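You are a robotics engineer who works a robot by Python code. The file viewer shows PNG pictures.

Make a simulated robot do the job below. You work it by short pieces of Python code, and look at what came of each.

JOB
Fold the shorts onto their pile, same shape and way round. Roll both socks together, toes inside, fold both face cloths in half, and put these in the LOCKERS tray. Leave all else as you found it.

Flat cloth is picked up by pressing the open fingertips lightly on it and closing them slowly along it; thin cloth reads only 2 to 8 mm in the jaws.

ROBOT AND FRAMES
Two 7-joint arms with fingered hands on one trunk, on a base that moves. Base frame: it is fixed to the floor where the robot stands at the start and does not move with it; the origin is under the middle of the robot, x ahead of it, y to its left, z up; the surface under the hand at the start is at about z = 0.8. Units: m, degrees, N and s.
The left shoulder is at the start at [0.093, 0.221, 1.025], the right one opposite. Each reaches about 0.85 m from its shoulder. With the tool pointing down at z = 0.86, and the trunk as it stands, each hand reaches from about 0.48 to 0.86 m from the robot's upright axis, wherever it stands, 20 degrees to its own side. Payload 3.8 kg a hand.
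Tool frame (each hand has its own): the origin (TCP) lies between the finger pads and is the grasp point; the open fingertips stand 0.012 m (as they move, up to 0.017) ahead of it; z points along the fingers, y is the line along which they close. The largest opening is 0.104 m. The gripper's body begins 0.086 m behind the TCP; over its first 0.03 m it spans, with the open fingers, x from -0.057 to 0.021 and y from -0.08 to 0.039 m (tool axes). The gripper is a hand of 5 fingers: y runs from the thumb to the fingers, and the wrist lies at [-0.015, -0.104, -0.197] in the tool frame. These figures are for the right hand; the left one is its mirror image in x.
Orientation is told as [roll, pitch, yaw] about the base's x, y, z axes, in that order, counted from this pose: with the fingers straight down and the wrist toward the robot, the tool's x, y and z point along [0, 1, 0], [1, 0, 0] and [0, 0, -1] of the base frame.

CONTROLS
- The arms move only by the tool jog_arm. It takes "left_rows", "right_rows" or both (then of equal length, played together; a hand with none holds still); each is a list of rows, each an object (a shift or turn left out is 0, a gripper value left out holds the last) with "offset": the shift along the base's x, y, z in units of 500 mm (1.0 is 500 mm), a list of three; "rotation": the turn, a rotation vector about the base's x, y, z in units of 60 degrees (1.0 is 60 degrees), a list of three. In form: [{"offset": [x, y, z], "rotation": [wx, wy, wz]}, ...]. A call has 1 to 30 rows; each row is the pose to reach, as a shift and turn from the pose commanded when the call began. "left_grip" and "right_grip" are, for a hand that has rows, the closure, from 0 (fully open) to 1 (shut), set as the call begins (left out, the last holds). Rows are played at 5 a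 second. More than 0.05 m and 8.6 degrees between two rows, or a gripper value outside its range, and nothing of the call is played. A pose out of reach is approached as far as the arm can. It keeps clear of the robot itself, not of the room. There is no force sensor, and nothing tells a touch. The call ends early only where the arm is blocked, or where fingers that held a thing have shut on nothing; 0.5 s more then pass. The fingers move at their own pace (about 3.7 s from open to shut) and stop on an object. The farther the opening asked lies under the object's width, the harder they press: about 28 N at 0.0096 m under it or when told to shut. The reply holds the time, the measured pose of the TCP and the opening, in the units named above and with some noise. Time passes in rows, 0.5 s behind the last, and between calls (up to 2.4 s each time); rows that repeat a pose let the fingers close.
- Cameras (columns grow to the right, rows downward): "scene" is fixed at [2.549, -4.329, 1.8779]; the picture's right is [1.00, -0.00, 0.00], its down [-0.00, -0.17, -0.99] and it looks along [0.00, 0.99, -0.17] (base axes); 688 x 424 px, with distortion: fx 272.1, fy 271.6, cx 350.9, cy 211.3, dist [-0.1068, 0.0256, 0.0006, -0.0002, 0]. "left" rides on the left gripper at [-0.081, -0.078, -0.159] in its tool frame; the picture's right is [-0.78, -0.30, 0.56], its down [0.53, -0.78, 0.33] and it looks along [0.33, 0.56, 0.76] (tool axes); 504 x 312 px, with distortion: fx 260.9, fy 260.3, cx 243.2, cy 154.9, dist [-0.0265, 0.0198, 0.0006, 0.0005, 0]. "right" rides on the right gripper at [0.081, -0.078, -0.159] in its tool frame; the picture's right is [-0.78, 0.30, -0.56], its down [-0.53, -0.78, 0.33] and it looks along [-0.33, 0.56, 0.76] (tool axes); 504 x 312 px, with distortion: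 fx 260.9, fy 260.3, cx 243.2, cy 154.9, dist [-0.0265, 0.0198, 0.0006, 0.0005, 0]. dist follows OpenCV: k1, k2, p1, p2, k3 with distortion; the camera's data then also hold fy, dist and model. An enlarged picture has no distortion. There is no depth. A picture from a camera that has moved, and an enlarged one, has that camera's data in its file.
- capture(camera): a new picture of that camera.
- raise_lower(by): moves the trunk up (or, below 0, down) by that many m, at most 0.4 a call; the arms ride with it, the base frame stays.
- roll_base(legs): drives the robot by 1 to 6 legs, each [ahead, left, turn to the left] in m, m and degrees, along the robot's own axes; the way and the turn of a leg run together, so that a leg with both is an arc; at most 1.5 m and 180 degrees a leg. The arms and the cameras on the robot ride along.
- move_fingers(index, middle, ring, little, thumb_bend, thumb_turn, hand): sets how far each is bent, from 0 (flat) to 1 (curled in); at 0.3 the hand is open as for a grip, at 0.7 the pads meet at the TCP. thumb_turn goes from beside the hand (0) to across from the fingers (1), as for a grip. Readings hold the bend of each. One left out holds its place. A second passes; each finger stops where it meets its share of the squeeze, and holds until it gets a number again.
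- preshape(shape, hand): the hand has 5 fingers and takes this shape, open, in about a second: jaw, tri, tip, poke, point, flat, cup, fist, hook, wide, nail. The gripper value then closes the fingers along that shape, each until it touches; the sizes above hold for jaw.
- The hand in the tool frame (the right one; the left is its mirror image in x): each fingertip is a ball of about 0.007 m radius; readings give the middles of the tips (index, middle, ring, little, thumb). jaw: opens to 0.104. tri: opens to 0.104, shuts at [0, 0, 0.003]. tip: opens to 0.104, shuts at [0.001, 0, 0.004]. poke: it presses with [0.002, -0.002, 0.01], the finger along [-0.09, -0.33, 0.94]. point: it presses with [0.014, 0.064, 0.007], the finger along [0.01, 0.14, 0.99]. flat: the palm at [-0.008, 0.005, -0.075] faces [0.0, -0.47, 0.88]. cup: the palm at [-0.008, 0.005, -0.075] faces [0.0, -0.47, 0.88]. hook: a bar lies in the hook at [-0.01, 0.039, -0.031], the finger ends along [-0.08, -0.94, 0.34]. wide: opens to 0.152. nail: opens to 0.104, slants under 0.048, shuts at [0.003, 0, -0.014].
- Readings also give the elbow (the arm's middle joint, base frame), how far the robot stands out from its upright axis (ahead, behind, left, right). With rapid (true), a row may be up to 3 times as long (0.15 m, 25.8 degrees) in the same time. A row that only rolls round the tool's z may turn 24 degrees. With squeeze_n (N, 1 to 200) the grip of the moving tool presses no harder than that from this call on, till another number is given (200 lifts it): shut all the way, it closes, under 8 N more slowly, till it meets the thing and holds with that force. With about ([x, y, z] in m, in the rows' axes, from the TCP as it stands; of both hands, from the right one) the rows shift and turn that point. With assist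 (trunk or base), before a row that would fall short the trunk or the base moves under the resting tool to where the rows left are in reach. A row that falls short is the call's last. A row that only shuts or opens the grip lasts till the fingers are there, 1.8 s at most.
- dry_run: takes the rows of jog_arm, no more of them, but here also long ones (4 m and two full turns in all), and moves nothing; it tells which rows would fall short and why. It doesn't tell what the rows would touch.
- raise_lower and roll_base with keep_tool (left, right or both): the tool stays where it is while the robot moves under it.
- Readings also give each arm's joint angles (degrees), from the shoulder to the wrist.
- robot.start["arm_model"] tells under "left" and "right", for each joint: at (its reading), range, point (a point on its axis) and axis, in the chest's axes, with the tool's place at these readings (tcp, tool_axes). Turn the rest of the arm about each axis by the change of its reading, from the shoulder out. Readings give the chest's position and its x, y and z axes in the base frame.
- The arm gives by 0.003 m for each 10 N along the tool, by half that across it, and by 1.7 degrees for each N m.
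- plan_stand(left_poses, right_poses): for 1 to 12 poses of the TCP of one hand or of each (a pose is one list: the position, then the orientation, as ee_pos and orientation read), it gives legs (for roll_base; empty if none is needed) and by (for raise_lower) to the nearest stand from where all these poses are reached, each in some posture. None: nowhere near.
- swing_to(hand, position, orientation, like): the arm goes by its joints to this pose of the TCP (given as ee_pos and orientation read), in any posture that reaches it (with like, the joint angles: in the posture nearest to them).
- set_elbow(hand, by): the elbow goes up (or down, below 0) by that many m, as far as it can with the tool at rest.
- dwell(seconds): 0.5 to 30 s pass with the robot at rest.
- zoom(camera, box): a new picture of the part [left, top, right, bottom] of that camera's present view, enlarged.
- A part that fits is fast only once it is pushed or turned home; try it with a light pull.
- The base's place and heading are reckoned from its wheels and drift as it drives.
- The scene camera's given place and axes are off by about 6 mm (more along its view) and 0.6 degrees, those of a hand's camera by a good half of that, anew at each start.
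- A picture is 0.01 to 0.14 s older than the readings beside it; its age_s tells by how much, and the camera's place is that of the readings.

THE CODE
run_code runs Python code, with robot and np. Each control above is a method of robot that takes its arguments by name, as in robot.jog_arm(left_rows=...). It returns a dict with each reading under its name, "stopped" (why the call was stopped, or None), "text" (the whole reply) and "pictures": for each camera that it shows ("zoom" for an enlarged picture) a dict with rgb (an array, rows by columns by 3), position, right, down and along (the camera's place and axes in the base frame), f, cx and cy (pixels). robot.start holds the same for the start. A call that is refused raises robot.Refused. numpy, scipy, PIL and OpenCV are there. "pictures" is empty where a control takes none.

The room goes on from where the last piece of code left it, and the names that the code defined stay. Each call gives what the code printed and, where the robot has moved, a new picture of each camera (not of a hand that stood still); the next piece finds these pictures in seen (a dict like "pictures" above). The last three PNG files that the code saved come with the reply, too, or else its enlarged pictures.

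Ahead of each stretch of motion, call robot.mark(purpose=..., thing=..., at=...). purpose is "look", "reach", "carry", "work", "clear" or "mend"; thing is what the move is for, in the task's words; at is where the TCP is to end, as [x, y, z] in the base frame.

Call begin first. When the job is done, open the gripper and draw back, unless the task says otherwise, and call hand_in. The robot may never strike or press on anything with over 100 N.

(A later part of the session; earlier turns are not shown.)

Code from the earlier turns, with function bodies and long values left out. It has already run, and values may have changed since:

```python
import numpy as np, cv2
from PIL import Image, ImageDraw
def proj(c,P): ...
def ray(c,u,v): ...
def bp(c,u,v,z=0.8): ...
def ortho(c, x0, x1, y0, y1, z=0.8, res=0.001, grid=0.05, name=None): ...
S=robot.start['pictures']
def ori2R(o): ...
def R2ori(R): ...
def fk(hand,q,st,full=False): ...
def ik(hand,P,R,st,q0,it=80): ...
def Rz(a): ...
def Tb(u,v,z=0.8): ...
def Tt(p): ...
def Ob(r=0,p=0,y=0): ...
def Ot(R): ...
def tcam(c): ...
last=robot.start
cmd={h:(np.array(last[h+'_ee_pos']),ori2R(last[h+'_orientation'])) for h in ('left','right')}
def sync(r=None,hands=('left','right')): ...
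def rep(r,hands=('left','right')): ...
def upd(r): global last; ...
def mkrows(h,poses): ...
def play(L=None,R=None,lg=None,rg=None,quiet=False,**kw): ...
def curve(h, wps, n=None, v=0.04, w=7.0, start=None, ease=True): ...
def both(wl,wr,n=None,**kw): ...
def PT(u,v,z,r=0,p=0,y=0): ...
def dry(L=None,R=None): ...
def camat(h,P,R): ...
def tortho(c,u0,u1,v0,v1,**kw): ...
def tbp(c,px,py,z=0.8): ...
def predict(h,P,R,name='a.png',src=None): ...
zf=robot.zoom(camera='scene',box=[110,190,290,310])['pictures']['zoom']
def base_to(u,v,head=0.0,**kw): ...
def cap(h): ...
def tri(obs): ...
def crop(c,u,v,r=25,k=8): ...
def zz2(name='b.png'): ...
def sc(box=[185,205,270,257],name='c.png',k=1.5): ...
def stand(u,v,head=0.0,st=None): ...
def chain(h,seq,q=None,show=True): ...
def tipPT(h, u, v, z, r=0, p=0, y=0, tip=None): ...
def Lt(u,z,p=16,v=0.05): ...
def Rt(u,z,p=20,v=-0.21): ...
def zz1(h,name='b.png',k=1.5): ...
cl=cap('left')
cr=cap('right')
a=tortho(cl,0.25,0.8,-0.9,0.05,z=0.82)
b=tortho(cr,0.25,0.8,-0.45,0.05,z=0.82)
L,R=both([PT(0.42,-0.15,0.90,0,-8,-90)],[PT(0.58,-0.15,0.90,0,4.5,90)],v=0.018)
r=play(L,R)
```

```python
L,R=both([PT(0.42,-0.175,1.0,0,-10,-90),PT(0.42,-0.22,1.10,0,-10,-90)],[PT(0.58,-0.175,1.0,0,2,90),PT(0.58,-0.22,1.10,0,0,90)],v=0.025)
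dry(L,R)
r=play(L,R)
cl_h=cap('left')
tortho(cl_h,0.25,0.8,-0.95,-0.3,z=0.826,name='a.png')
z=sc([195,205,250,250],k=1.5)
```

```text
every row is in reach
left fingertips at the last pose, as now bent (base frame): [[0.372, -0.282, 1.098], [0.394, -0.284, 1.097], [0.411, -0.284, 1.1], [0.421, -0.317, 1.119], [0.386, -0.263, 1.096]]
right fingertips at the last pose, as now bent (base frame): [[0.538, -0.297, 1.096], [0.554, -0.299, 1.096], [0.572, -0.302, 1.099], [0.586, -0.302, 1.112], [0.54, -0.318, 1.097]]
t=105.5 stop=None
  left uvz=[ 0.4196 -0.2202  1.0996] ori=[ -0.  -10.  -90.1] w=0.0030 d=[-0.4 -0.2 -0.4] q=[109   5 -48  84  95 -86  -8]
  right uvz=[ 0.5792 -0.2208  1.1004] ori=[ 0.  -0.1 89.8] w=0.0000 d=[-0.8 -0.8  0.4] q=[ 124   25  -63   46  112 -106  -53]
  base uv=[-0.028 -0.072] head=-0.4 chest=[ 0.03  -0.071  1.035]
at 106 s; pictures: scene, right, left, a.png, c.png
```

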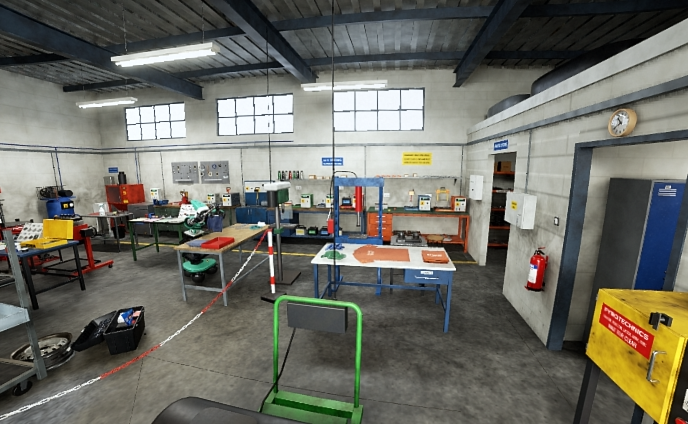

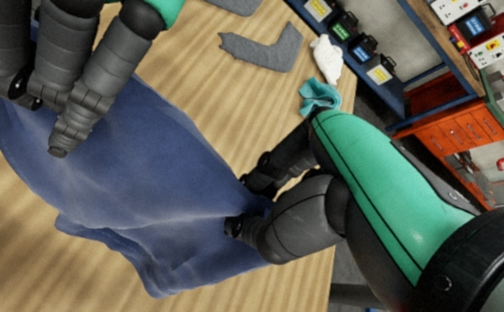

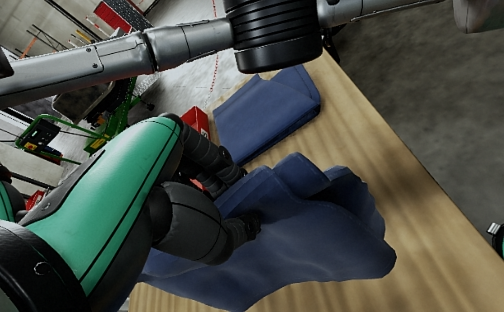

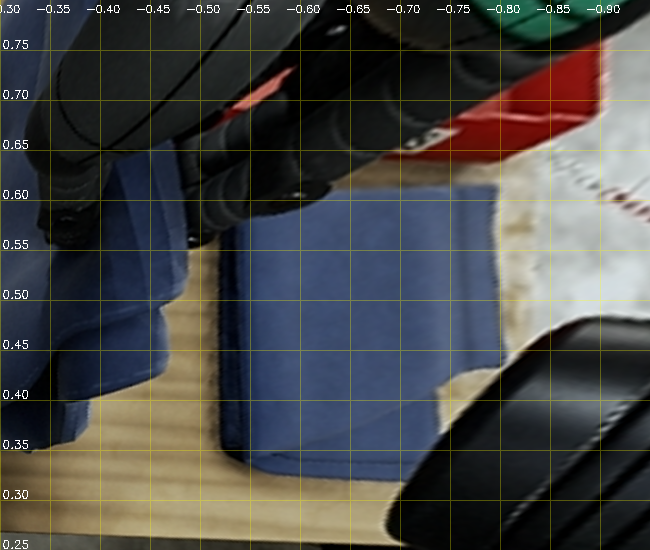

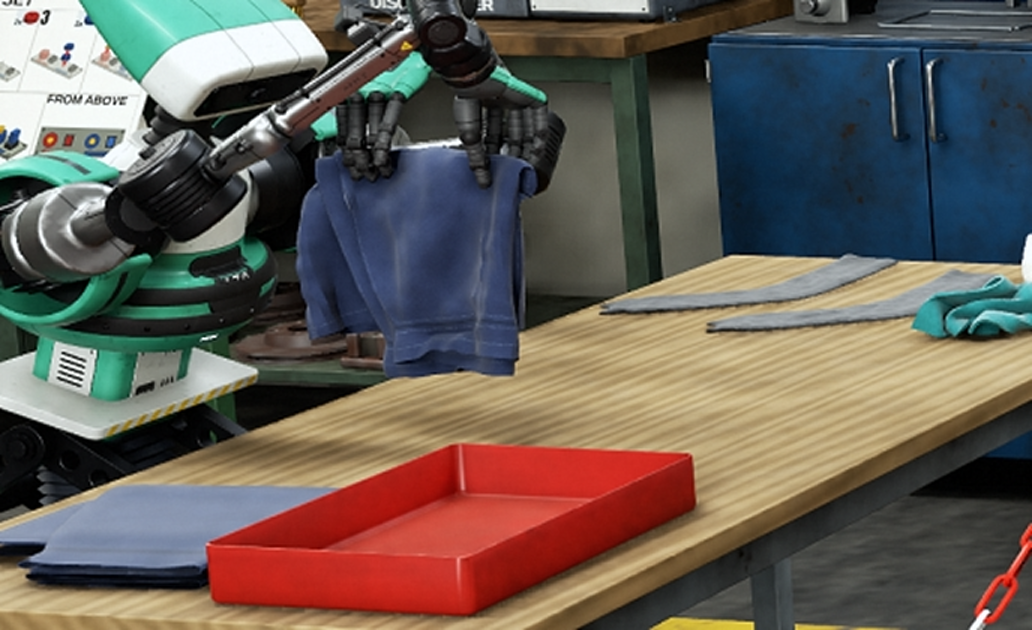

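```python
print(Tt(bp(zf,614/2,748/2,0)))
r=base_to(-0.06,-0.62)
cl=cap('left');cr=cap('right')
a=tortho(cl,0.2,0.8,-1.0,-0.45,z=0.826);b=tortho(cr,0.2,0.8,-0.85,-0.3,z=0.826)
Image.fromarray(np.hstack([a,b])).save('a.png')
z=sc([180,205,240,255],k=1.5)
```

```text
[ 3.15086503e-01 -8.48525897e-01  2.22044605e-16]
t=112.1 stop=None
  left uvz=[ 0.3851 -0.7858  1.0996] ori=[  0.  -10.  -90.6] w=0.0030 d=[0. 0. 0.] q=[109   4 -48  84  95 -86  -8]
  right uvz=[ 0.5447 -0.7874  1.0993] ori=[ 0.   0.  89.3] w=0.0000 d=[0. 0. 0.] q=[ 124   25  -63   46  112 -106  -53]
  base uv=[-0.058 -0.631] head=-0.8 chest=[-0.002 -0.633  1.036]
at 113 s; pictures: scene, right, left, a.png, c.png
```

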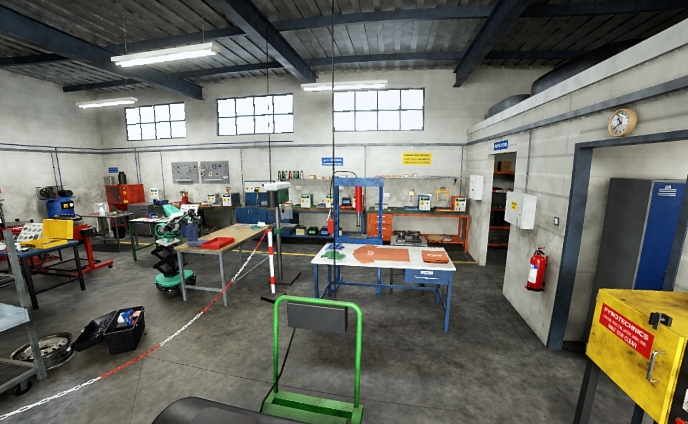

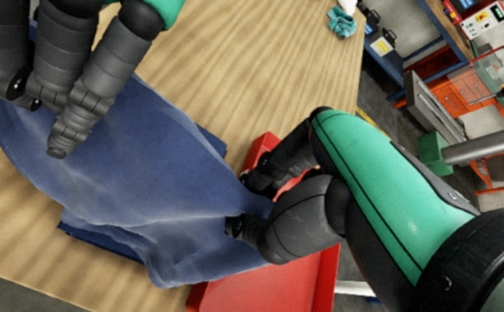

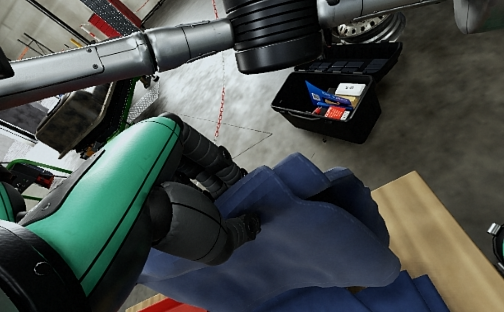

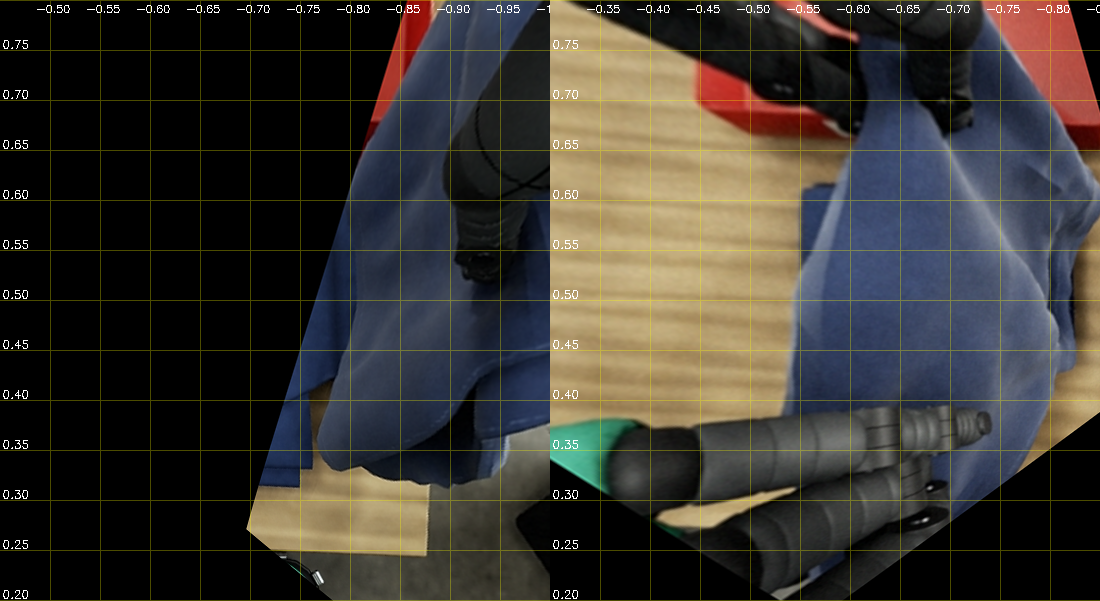

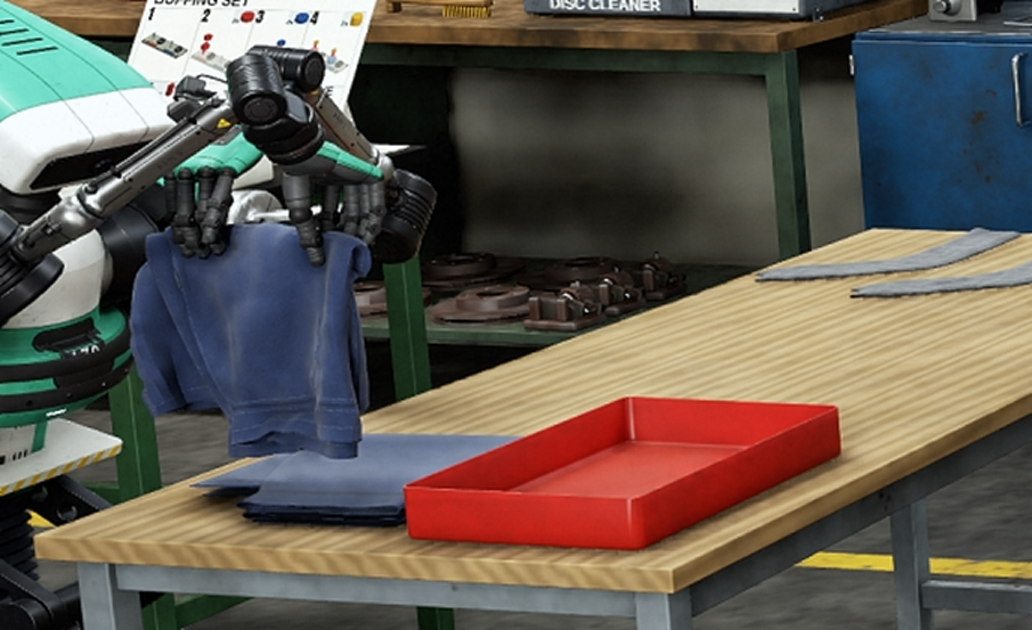

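```python
def onplane_v(c,px,py,v):
    c=tcam(c);d=ray(c,px,py);o=c['position'];return o+d*(v-o[1])/d[1]
for n_,p in (('thumb',(316,262)),('waist far',(357,456)),('waist near',(232,455)),('hem',(158,415)),('pile waist near',(240,502)),('crease far',(368,245))):
    print(n_,np.round(onplane_v(z,p[0]/1.5,p[1]/1.5,-0.80),3))
print('tray',np.round(onplane_v(z,408/1.5,486/1.5,-0.83),3),np.round(onplane_v(z,410/1.5,538/1.5,-0.83),3))
```

```text
thumb [ 0.569 -0.8    1.09 ]
waist far [ 0.594 -0.8    0.874]
waist near [ 0.444 -0.8    0.87 ]
hem [ 0.359 -0.8    0.912]
pile waist near [ 0.447 -0.8    0.816]
crease far [ 0.632 -0.8    1.11 ]
tray [ 0.675 -0.83   0.853] [ 0.671 -0.83   0.794]
at 113 s; pictures: none, as the robot has not moved
```

```python
wp=[(-0.812,1.068,-10,0),(-0.798,1.035,-11,2),(-0.768,1.0,-13,5),(-0.705,0.95,-16,9),(-0.64,0.897,-20,13),(-0.594,0.858,-24,16)]
L,R=both([PT(0.40,v,z_,0,a,-90) for v,z_,a,b in wp],[PT(0.56,v,z_,0,b,90) for v,z_,a,b in wp],v=0.018)
dry(L,R)
r=play(L,R)
cl=cap('left');cr=cap('right')
a=tortho(cl,0.2,0.8,-1.0,-0.45,z=0.835);b=tortho(cr,0.2,0.8,-0.85,-0.3,z=0.826)
Image.fromarray(np.hstack([a,b])).save('a.png')
z=sc([180,215,230,255],k=1.5)
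```

```text
every row is in reach
left fingertips at the last pose, as now bent (base frame): [[0.306, -0.651, 0.858], [0.323, -0.652, 0.856], [0.339, -0.651, 0.859], [0.35, -0.679, 0.885], [0.317, -0.633, 0.851]]
right fingertips at the last pose, as now bent (base frame): [[0.466, -0.665, 0.854], [0.482, -0.667, 0.853], [0.5, -0.67, 0.857], [0.514, -0.666, 0.869], [0.47, -0.684, 0.861]]
t=120.0 stop=None
  left uvz=[ 0.3995 -0.5935  0.8579] ori=[  0.2 -24.2 -89.9] w=0.0030 d=[-0.5  0.5 -0.1] q=[ 55  48 -34 117 104 -66 -42]
  right uvz=[ 0.5592 -0.5931  0.8581] ori=[ 0.1 16.  89.9] w=0.0000 d=[-0.8  0.9  0.1] q=[106   4 -77  51  96 -84 -44]
  base uv=[-0.058 -0.631] head=-0.8 chest=[-0.003 -0.632  1.035]
at 120 s; pictures: scene, right, left, a.png, c.png
```

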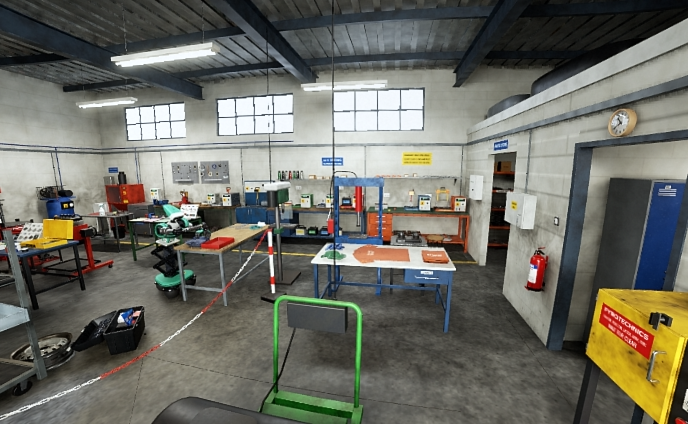

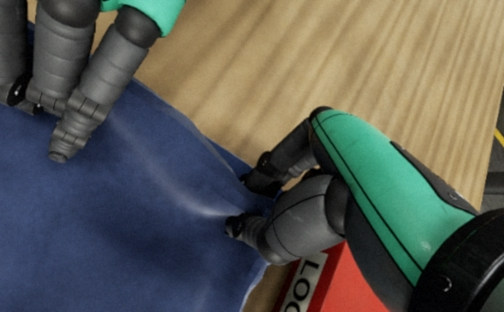

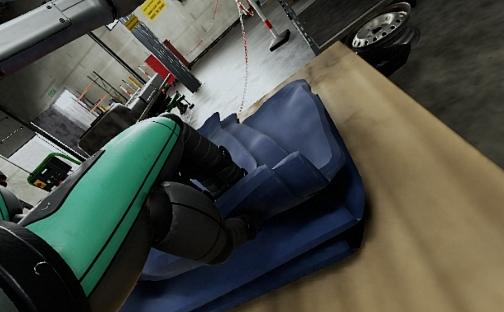

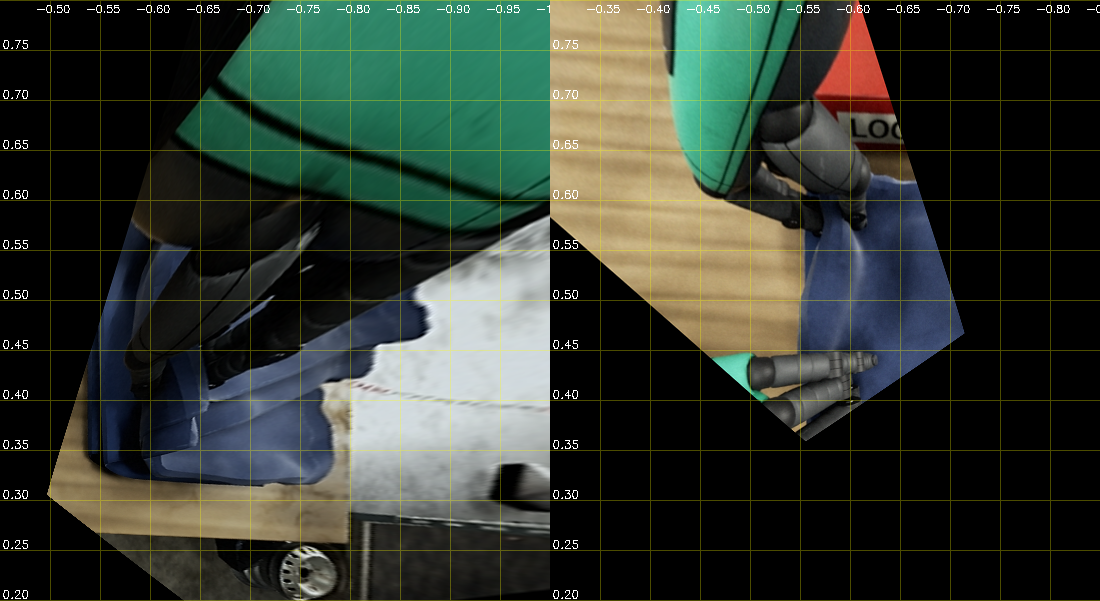

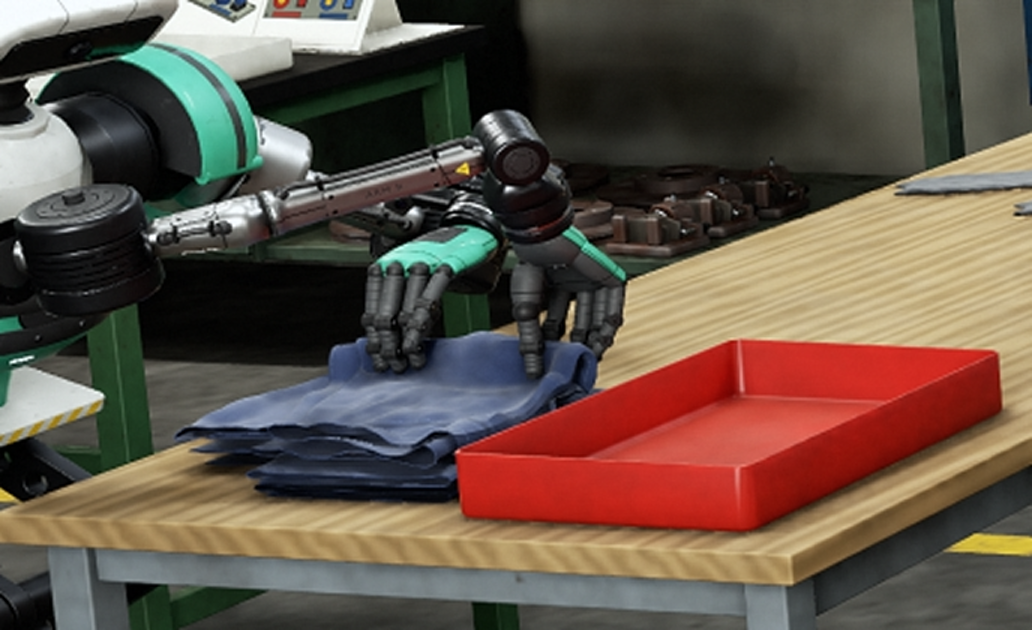

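```python
L,R=both([PT(0.40,-0.586,0.855,0,-24,-90)],[PT(0.56,-0.586,0.855,0,16,90)],n=2)
r=play(L,R,quiet=True)
robot.mark(purpose='clear',thing='folded shorts',at=Tb(0.40,-0.42,1.0).tolist())
L2,R2=both([PT(0.40,-0.555,0.875,0,-20,-90),PT(0.41,-0.49,0.95,0,-8,-85),PT(0.42,-0.42,1.02,0,5,-70)],[PT(0.56,-0.572,0.885,0,12,90),PT(0.575,-0.62,0.96,0,6,80),PT(0.58,-0.80,1.02,0,0,50)],v=0.03)
L2=[L[-1]]*7+L2;R2=[R[-1]]*7+R2
dry(L2,R2)
r=play(L2,R2,lg=0.3,rg=0.3)
cl=cap('left');cr=cap('right')
a=tortho(cl,0.2,0.8,-1.0,-0.45,z=0.845);b=tortho(cr,0.2,1.05,-0.95,-0.3,z=0.80)
Image.fromarray(a).save('a.png');Image.fromarray(b).save('b.png')
z=sc([180,215,230,255],k=1.5)
```

```text
every row is in reach
left fingertips at the last pose, as now bent (base frame): [[0.353, -0.483, 1.016], [0.369, -0.477, 1.015], [0.384, -0.472, 1.019], [0.406, -0.503, 1.029], [0.355, -0.461, 1.019]]
right fingertips at the last pose, as now bent (base frame): [[0.46, -0.867, 1.016], [0.471, -0.879, 1.016], [0.482, -0.893, 1.019], [0.493, -0.902, 1.032], [0.449, -0.885, 1.017]]
t=126.0 stop=None
  left uvz=[ 0.4194 -0.4195  1.0199] ori=[ -0.1   5.1 -70. ] w=0.0718 d=[-0.6  0.5 -0.1] q=[  91   55  -34  105  104 -104  -17]
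  right uvz=[ 0.5796 -0.7993  1.0198] ori=[ 0.2  0.2 50.3] w=0.0699 d=[-0.4  0.7 -0.2] q=[114  41 -68  74  98 -82 -15]
  base uv=[-0.058 -0.631] head=-0.8 chest=[-0.003 -0.632  1.036]
at 126 s; pictures: scene, right, left, a.png, b.png, c.png
```

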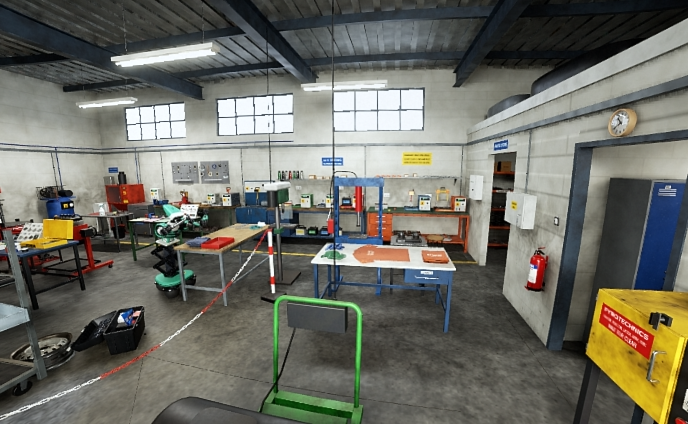

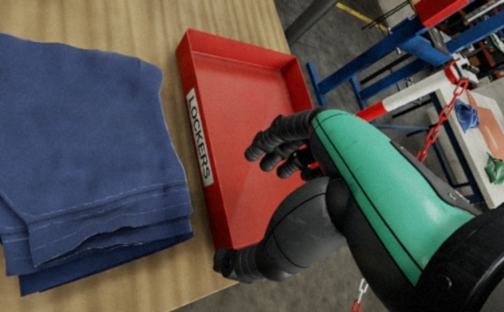

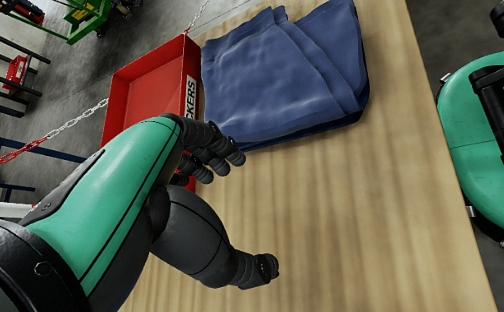

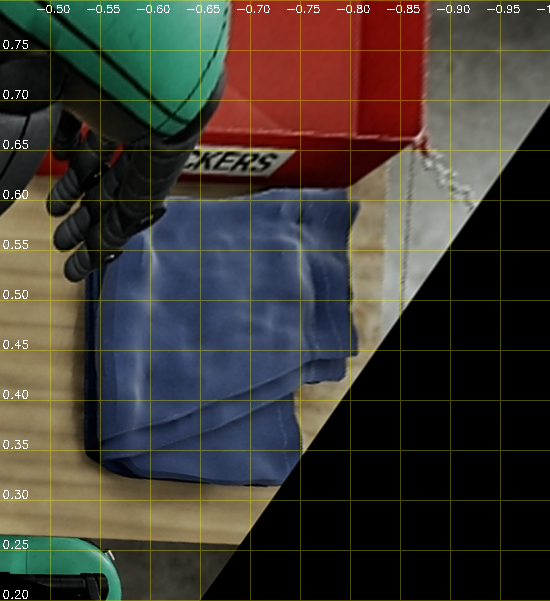

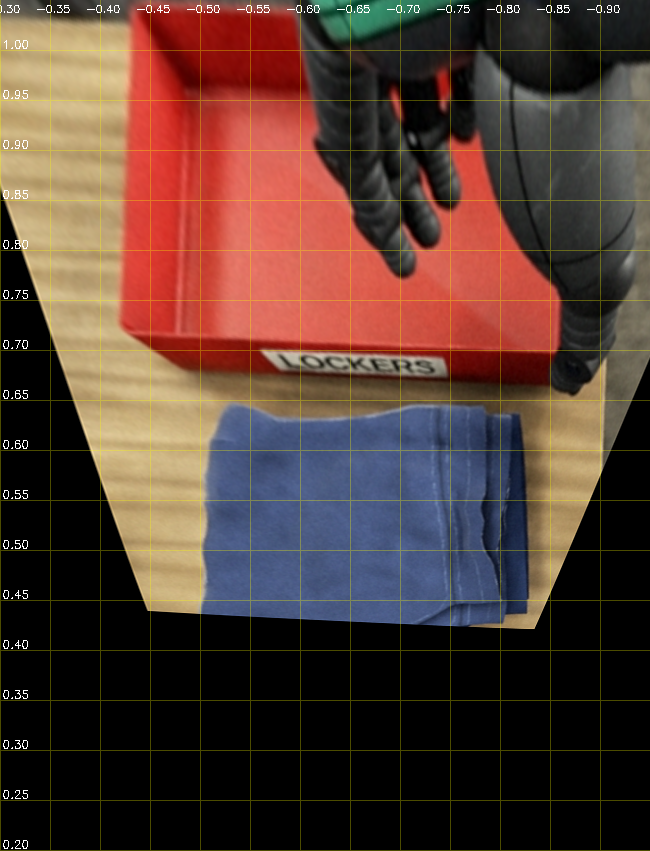

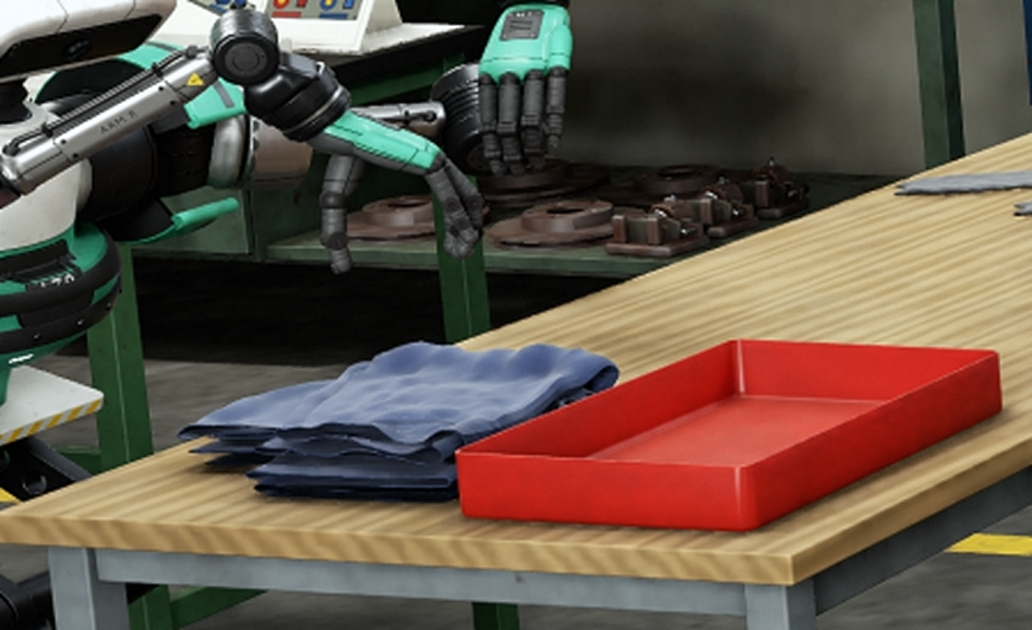

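```python
robot.mark(purpose='reach',thing='socks',at=Tb(0.53,0.32,0.815).tolist())
r=base_to(-0.08,0.45)
cl_s=cap('left');cr_s=cap('right')
a=tortho(cl_s,0.25,1.05,0.15,0.8,z=0.804);b=tortho(cr_s,0.25,1.05,0.15,0.8,z=0.804)
Image.fromarray(np.hstack([a,b])).save('a.png')
tortho(S['left'],0.25,1.05,0.15,0.8,z=0.804,name='b.png')
```

```text
t=132.2 stop=None
  left uvz=[0.3905 0.6915 1.0199] ori=[ -0.    5.1 -70.3] w=0.0718 d=[0. 0. 0.] q=[  91   55  -34  105  104 -104  -17]
  right uvz=[0.5487 0.3112 1.0202] ori=[ 0.2  0.2 50. ] w=0.0699 d=[0. 0. 0.] q=[114  41 -68  74  98 -82 -15]
  base uv=[-0.088  0.481] head=-0.7 chest=[-0.033  0.481  1.036]
at 132 s; pictures: scene, right, left, a.png, b.png
```

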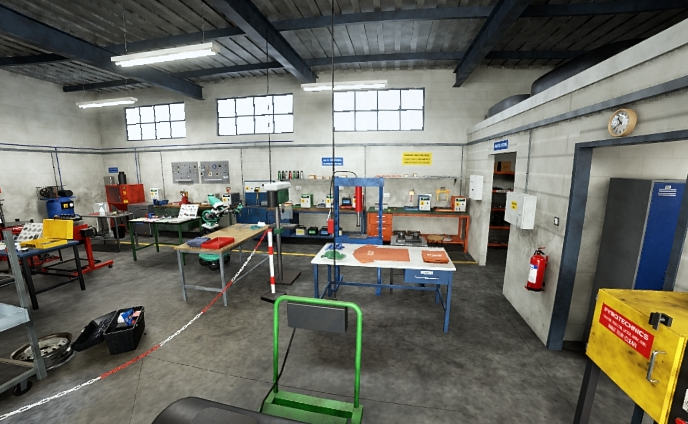

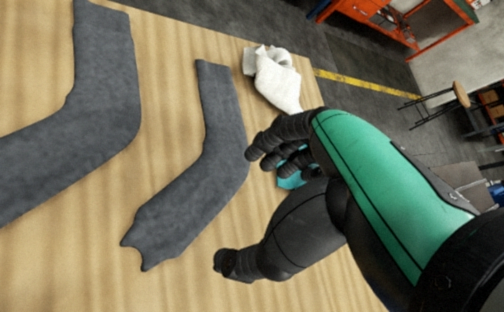

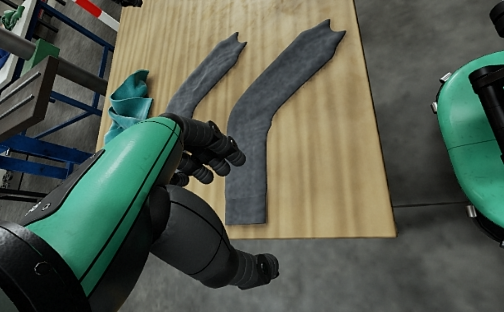

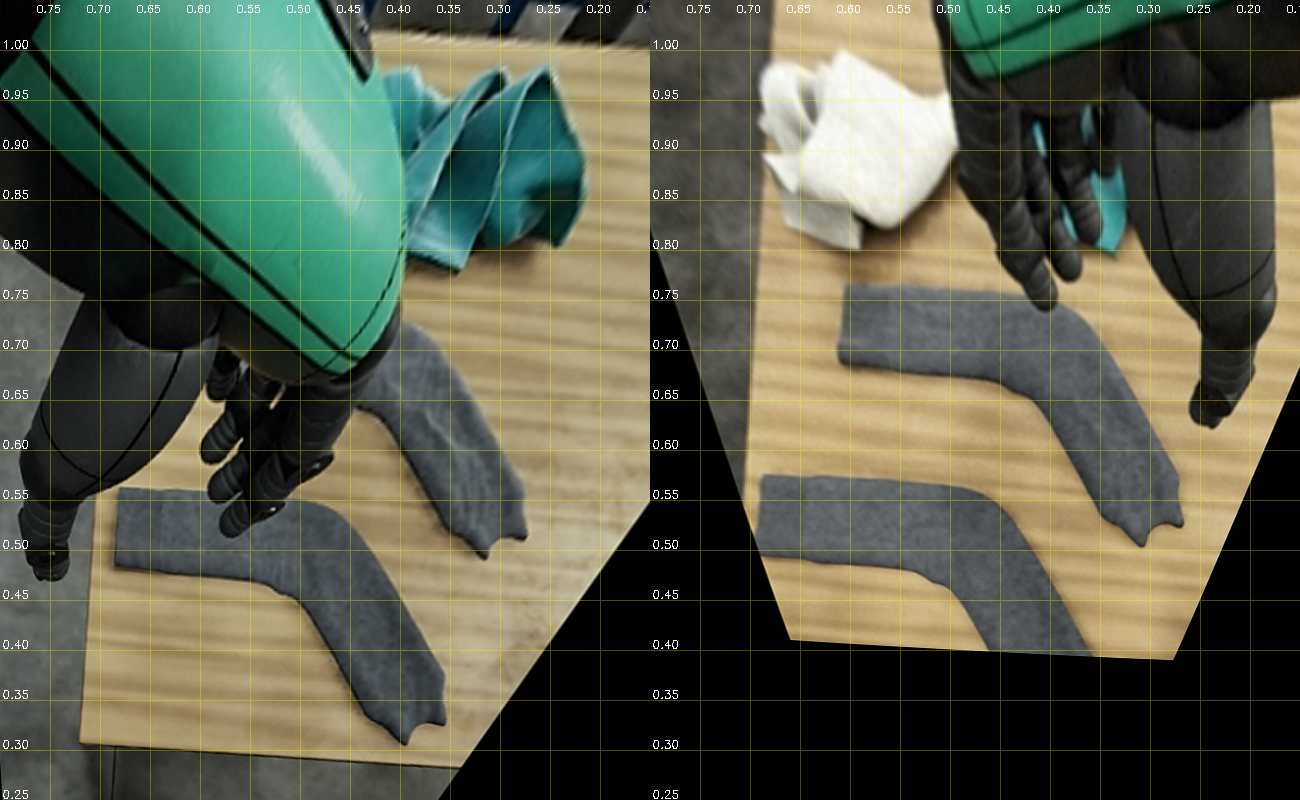

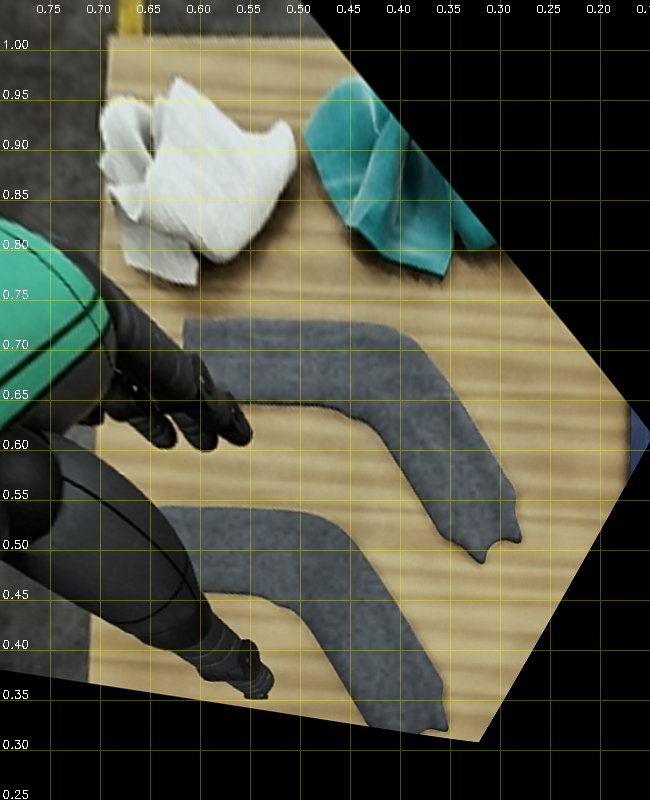

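```python
def tips_world(h,r=None):
    r=r or last;return np.array(r[h+'_ee_pos'])+np.array(r[h+'_fingertips'])@ori2R(r[h+'_orientation']).T
ims=[]
for h,box in (('left',[180,120,310,312]),('right',[190,110,320,302])):
    z=robot.zoom(camera=h,box=box)['pictures']['zoom'];im=z['rgb'].copy()
    im=np.clip((im/255.)**0.6*255,0,255).astype(np.uint8)
    im=cv2.resize(im,None,fx=2,fy=2,interpolation=cv2.INTER_CUBIC)
    for p in tips_world(h):
        u,v=proj(z,p);d=(p-z['position'])@z['along'];cv2.circle(im,(int(2*u+.5),int(2*v+.5)),int(2*z['f']*0.007/d),(255,0,0),1)
    ims.append(im[:,200:850])
Image.fromarray(np.hstack(ims)).save('a.png')
```

```text
at 132 s; pictures: a.png
```

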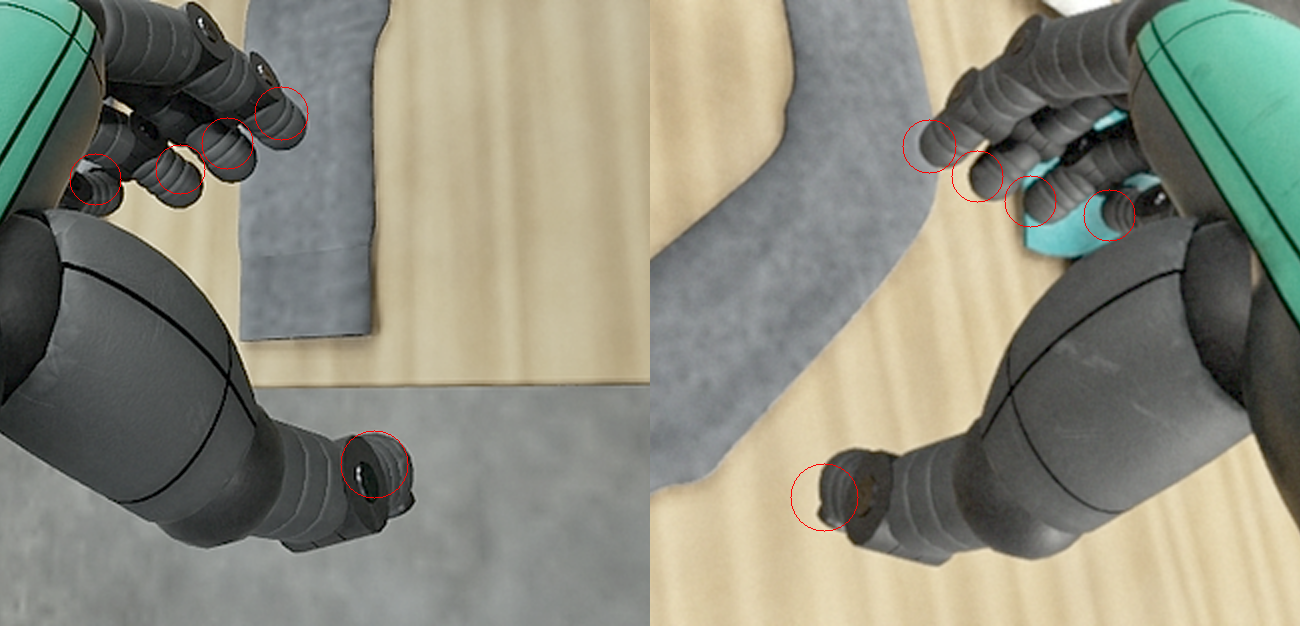

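```python
s0=last
gR=(0.538,0.302);gL=(0.693,0.572);D=np.array([-0.188,0.082])
chain('right',[(PT(*gR,0.9,0,0,29),s0),(PT(*gR,0.812,0,0,29),s0),(PT(gR[0]-0.09,gR[1]+0.04,0.9,0,-5,29),s0),(PT(gR[0]+D[0],gR[1]+D[1],0.825,0,-5,29),s0)])
chain('left',[(PT(0.55,0.62,0.98,0,0,-35),s0),(PT(*gL,0.9,0,0,-4),s0),(PT(*gL,0.812,0,0,-4),s0),(PT(gL[0]-0.09,gL[1]+0.04,0.9,0,-15,-4),s0),(PT(gL[0]+D[0],gL[1]+D[1],0.825,0,-25,-4),s0)])
L,R=both([PT(0.57,0.61,0.98,0,0,-30),PT(gL[0]-0.01,gL[1],0.89,0,0,-4)],[PT(gR[0]-0.005,gR[1]-0.003,0.89,0,0,29)])
dry(L+[PT(*gL,0.85,0,0,-4),PT(*gL,0.812,0,0,-4)],R+[PT(*gR,0.85,0,0,29),PT(*gR,0.812,0,0,29)])
```

```text
right [0.538 0.302 0.9  ] [105  52 -75  96  81 -67  15] OK
right [0.538 0.302 0.812] [ 97  53 -80  98  75 -57  16] OK
right [0.448 0.342 0.9  ] [103  63 -75 122  73 -65  33] OK
right [0.35  0.384 0.825] [ 94  65 -80 142  54 -65  52] SHORT 0.003
left [0.55 0.62 0.98] [ 96  38 -48  88  73 -88   7] OK
left [0.693 0.572 0.9  ] [102  11 -60  45  49 -73  26] OK
left [0.693 0.572 0.812] [ 94  13 -62  48  46 -66  29] OK
left [0.603 0.612 0.9  ] [ 87  40 -59  99  39 -74  47] OK
left [0.505 0.654 0.825] [ 67  64 -60 128  18 -63  67] OK
every row is in reach
left fingertips at the last pose, as now bent (base frame): [[0.806, 0.455, 0.808], [0.811, 0.471, 0.808], [0.814, 0.487, 0.811], [0.82, 0.502, 0.825], [0.722, 0.479, 0.809]]
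right fingertips at the last pose, as now bent (base frame): [[0.613, 0.245, 0.808], [0.62, 0.229, 0.808], [0.626, 0.214, 0.812], [0.632, 0.201, 0.825], [0.534, 0.208, 0.809]]
at 132 s; pictures: scene
```

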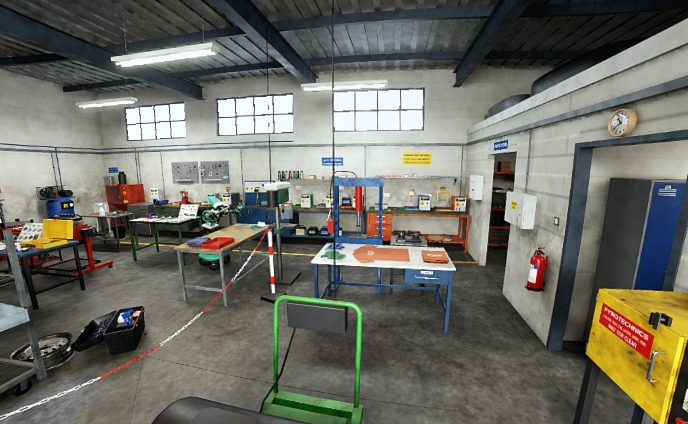

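```python
r=play(L,R,lg=0.45,rg=0.45)
cl=cap('left');cr=cap('right')
def mark_tips(im,h,u1,v1,res,pose=None):
    P,R=pose or cmd[h]
    for i,t in enumerate(last[h+'_fingertips']):
        p=Tt(P+R@np.array(t));cv2.circle(im,(int((v1-p[1])/res),int((u1-p[0])/res)),int(0.007/res),(255,0,0) if i<4 else (0,0,255),1)
a=tortho(cl,0.55,0.85,0.38,0.72,z=0.804,res=0.0005);mark_tips(a,'left',0.85,0.72,0.0005,PT(*gL,0.812,0,0,-4))
b=tortho(cr,0.42,0.72,0.18,0.52,z=0.804,res=0.0005);mark_tips(b,'right',0.72,0.52,0.0005,PT(*gR,0.812,0,0,29))
Image.fromarray(np.hstack([a,b])).save('a.png')
```

```text
t=134.9 stop=None
  left uvz=[0.6831 0.571  0.8905] ori=[ 0.2  0.1 -4.1] w=0.0570 d=[ 0.1 -1.   0.5] q=[100  14 -60  51  48 -75  28]
  right uvz=[0.5332 0.2986 0.8896] ori=[ 0.   0.1 29.2] w=0.0566 d=[ 0.2 -0.4 -0.4] q=[103  53 -75  98  80 -66  15]
  base uv=[-0.088  0.481] head=-0.7 chest=[-0.033  0.48   1.036]
at 135 s; pictures: scene, right, left, a.png
```

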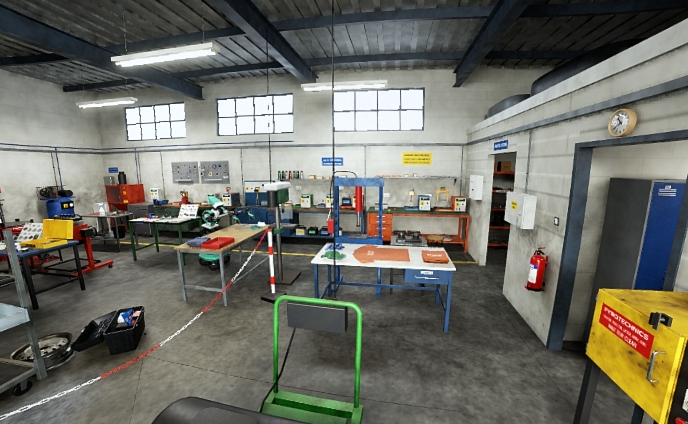

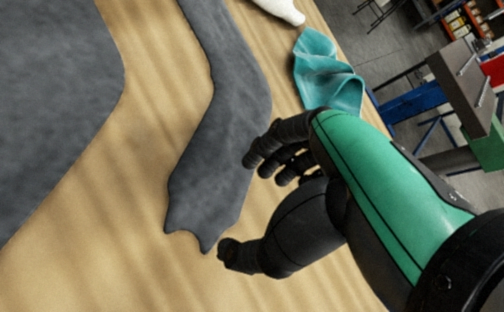

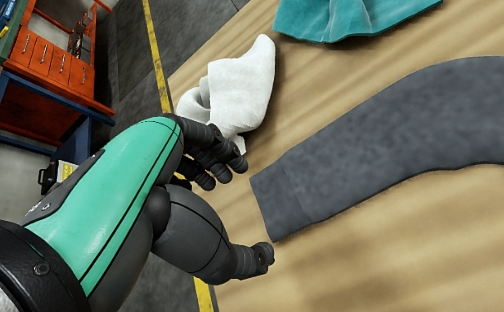

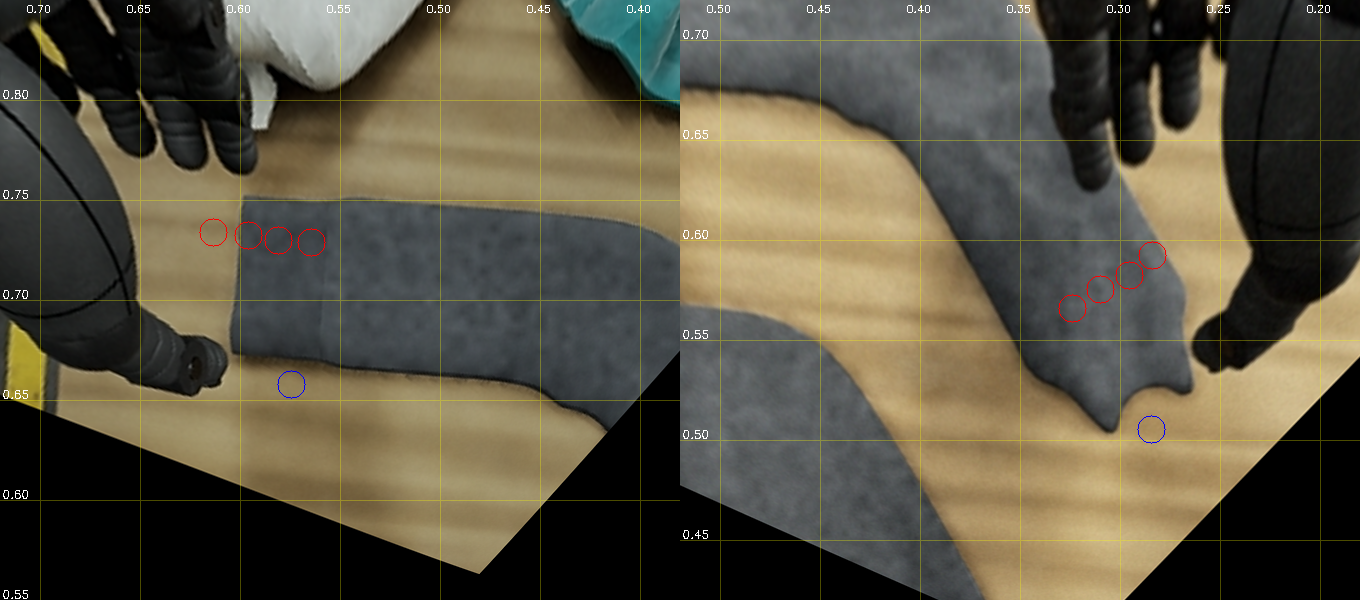

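```python
gR=(0.543,0.305);gL=(0.694,0.570)
L,R=both([PT(*gL,0.822,0,-3,-4)],[PT(*gR,0.822,0,-3,29)],v=0.022)
L+=[PT(*gL,0.815,0,-3,-4),PT(*gL,0.812,0,-3,-4)];R+=[PT(*gR,0.815,0,-3,29),PT(*gR,0.8125,0,-3,29)]
r=play(L,R)
zz2('a.png')
r=play([L[-1]]*11,[R[-1]]*11,lg=1.0,rg=1.0)
print(r['left_fingertips'],r['right_fingertips'])
zz2()
```

```text
t=136.4 stop=None
  left uvz=[0.694  0.5696 0.8123] ori=[-0.1 -3.1 -4.1] w=0.0570 d=[-0.  -0.4  0.3] q=[ 92  15 -63  53  45 -64  32]
  right uvz=[0.543  0.3047 0.8133] ori=[ 0.  -2.9 29.2] w=0.0566 d=[-0.  -0.3  0.8] q=[ 96  54 -79  98  73 -54  17]
  base uv=[-0.088  0.481] head=-0.7 chest=[-0.033  0.48   1.036]
t=141.2 stop=None
  left uvz=[0.6937 0.5696 0.8124] ori=[-0.1 -3.1 -4.1] w=0.0000 d=[-0.3 -0.4  0.4] q=[ 92  15 -63  53  45 -64  32]
  right uvz=[0.5424 0.3053 0.8138] ori=[ 0.  -3.  29.2] w=0.0000 d=[-0.6  0.3  1.3] q=[ 96  54 -79  99  73 -54  17]
  base uv=[-0.088  0.481] head=-0.7 chest=[-0.033  0.481  1.036]
[[-0.0076, 0.0004, 0.0038], [0.01, -0.0024, 0.0031], [0.0266, -0.0009, 0.0003], [0.0433, 0.0009, -0.0119], [0.0008, 0.0002, 0.0007]] [[0.008, 0.003, 0.004], [-0.0112, 0.001, 0.0041], [-0.0265, 0.0005, 0.0001], [-0.0429, 0.0019, -0.0122], [-0.0005, -0.0103, 0.0034]]
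at 141 s; pictures: scene, right, left, a.png, b.png
```

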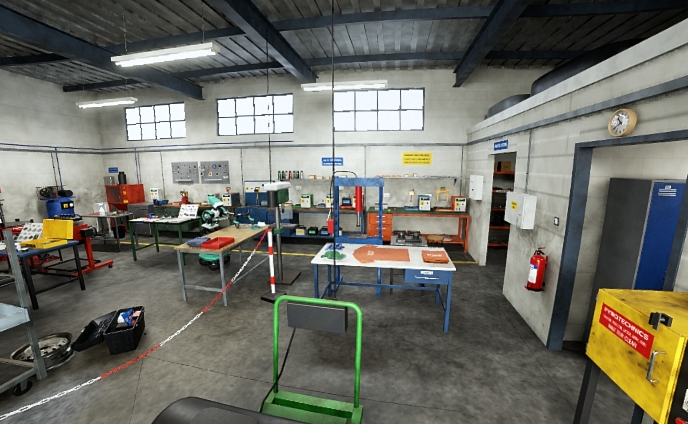

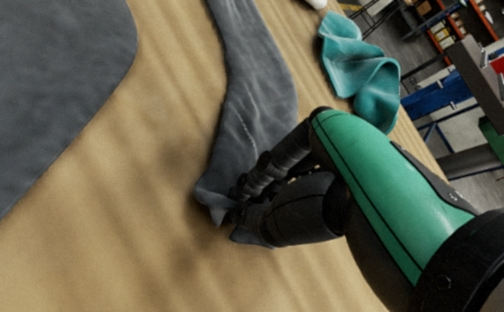

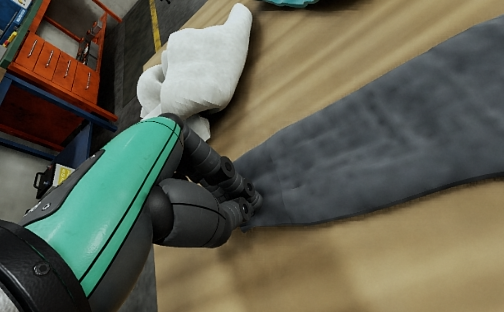

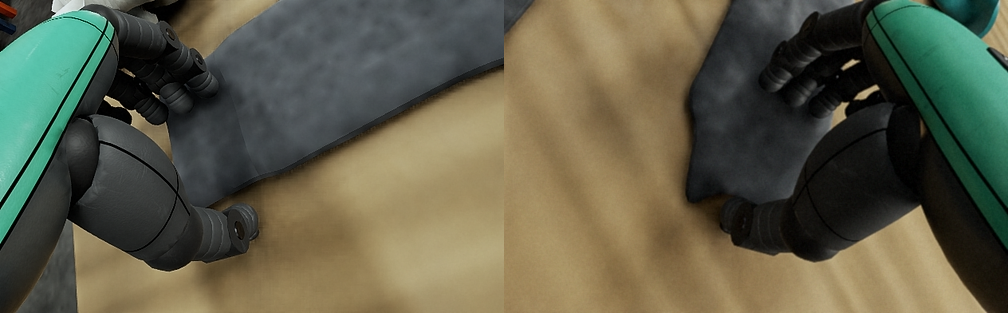

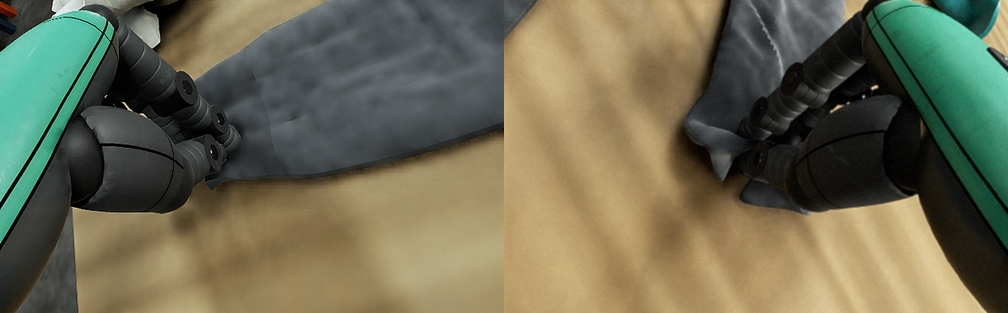

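```python
robot.mark(purpose='mend',thing='socks',at=Tb(*gL,0.809).tolist())
r=play([PT(*gL,0.822,0,-3,-4),PT(*gL,0.826,0,-2,-4)],None,quiet=True)
r=play([PT(*gL,0.826,0,-2,-4)]*8,None,lg=0.4)
cl=cap('left')
a=tortho(cl,0.55,0.85,0.38,0.72,z=0.804,res=0.0005);mark_tips(a,'left',0.85,0.72,0.0005,PT(*gL,0.812,0,0,-4));Image.fromarray(a).save('a.png')
```

```text
t=144.6 stop=None
  left uvz=[0.6938 0.5694 0.8261] ori=[ 0.2 -2.1 -4.1] w=0.0631 d=[-0.2 -0.6  0.1] q=[ 94  14 -63  51  46 -66  31]
  base uv=[-0.088  0.481] head=-0.7 chest=[-0.033  0.481  1.036]
at 145 s; pictures: scene, left, a.png
```

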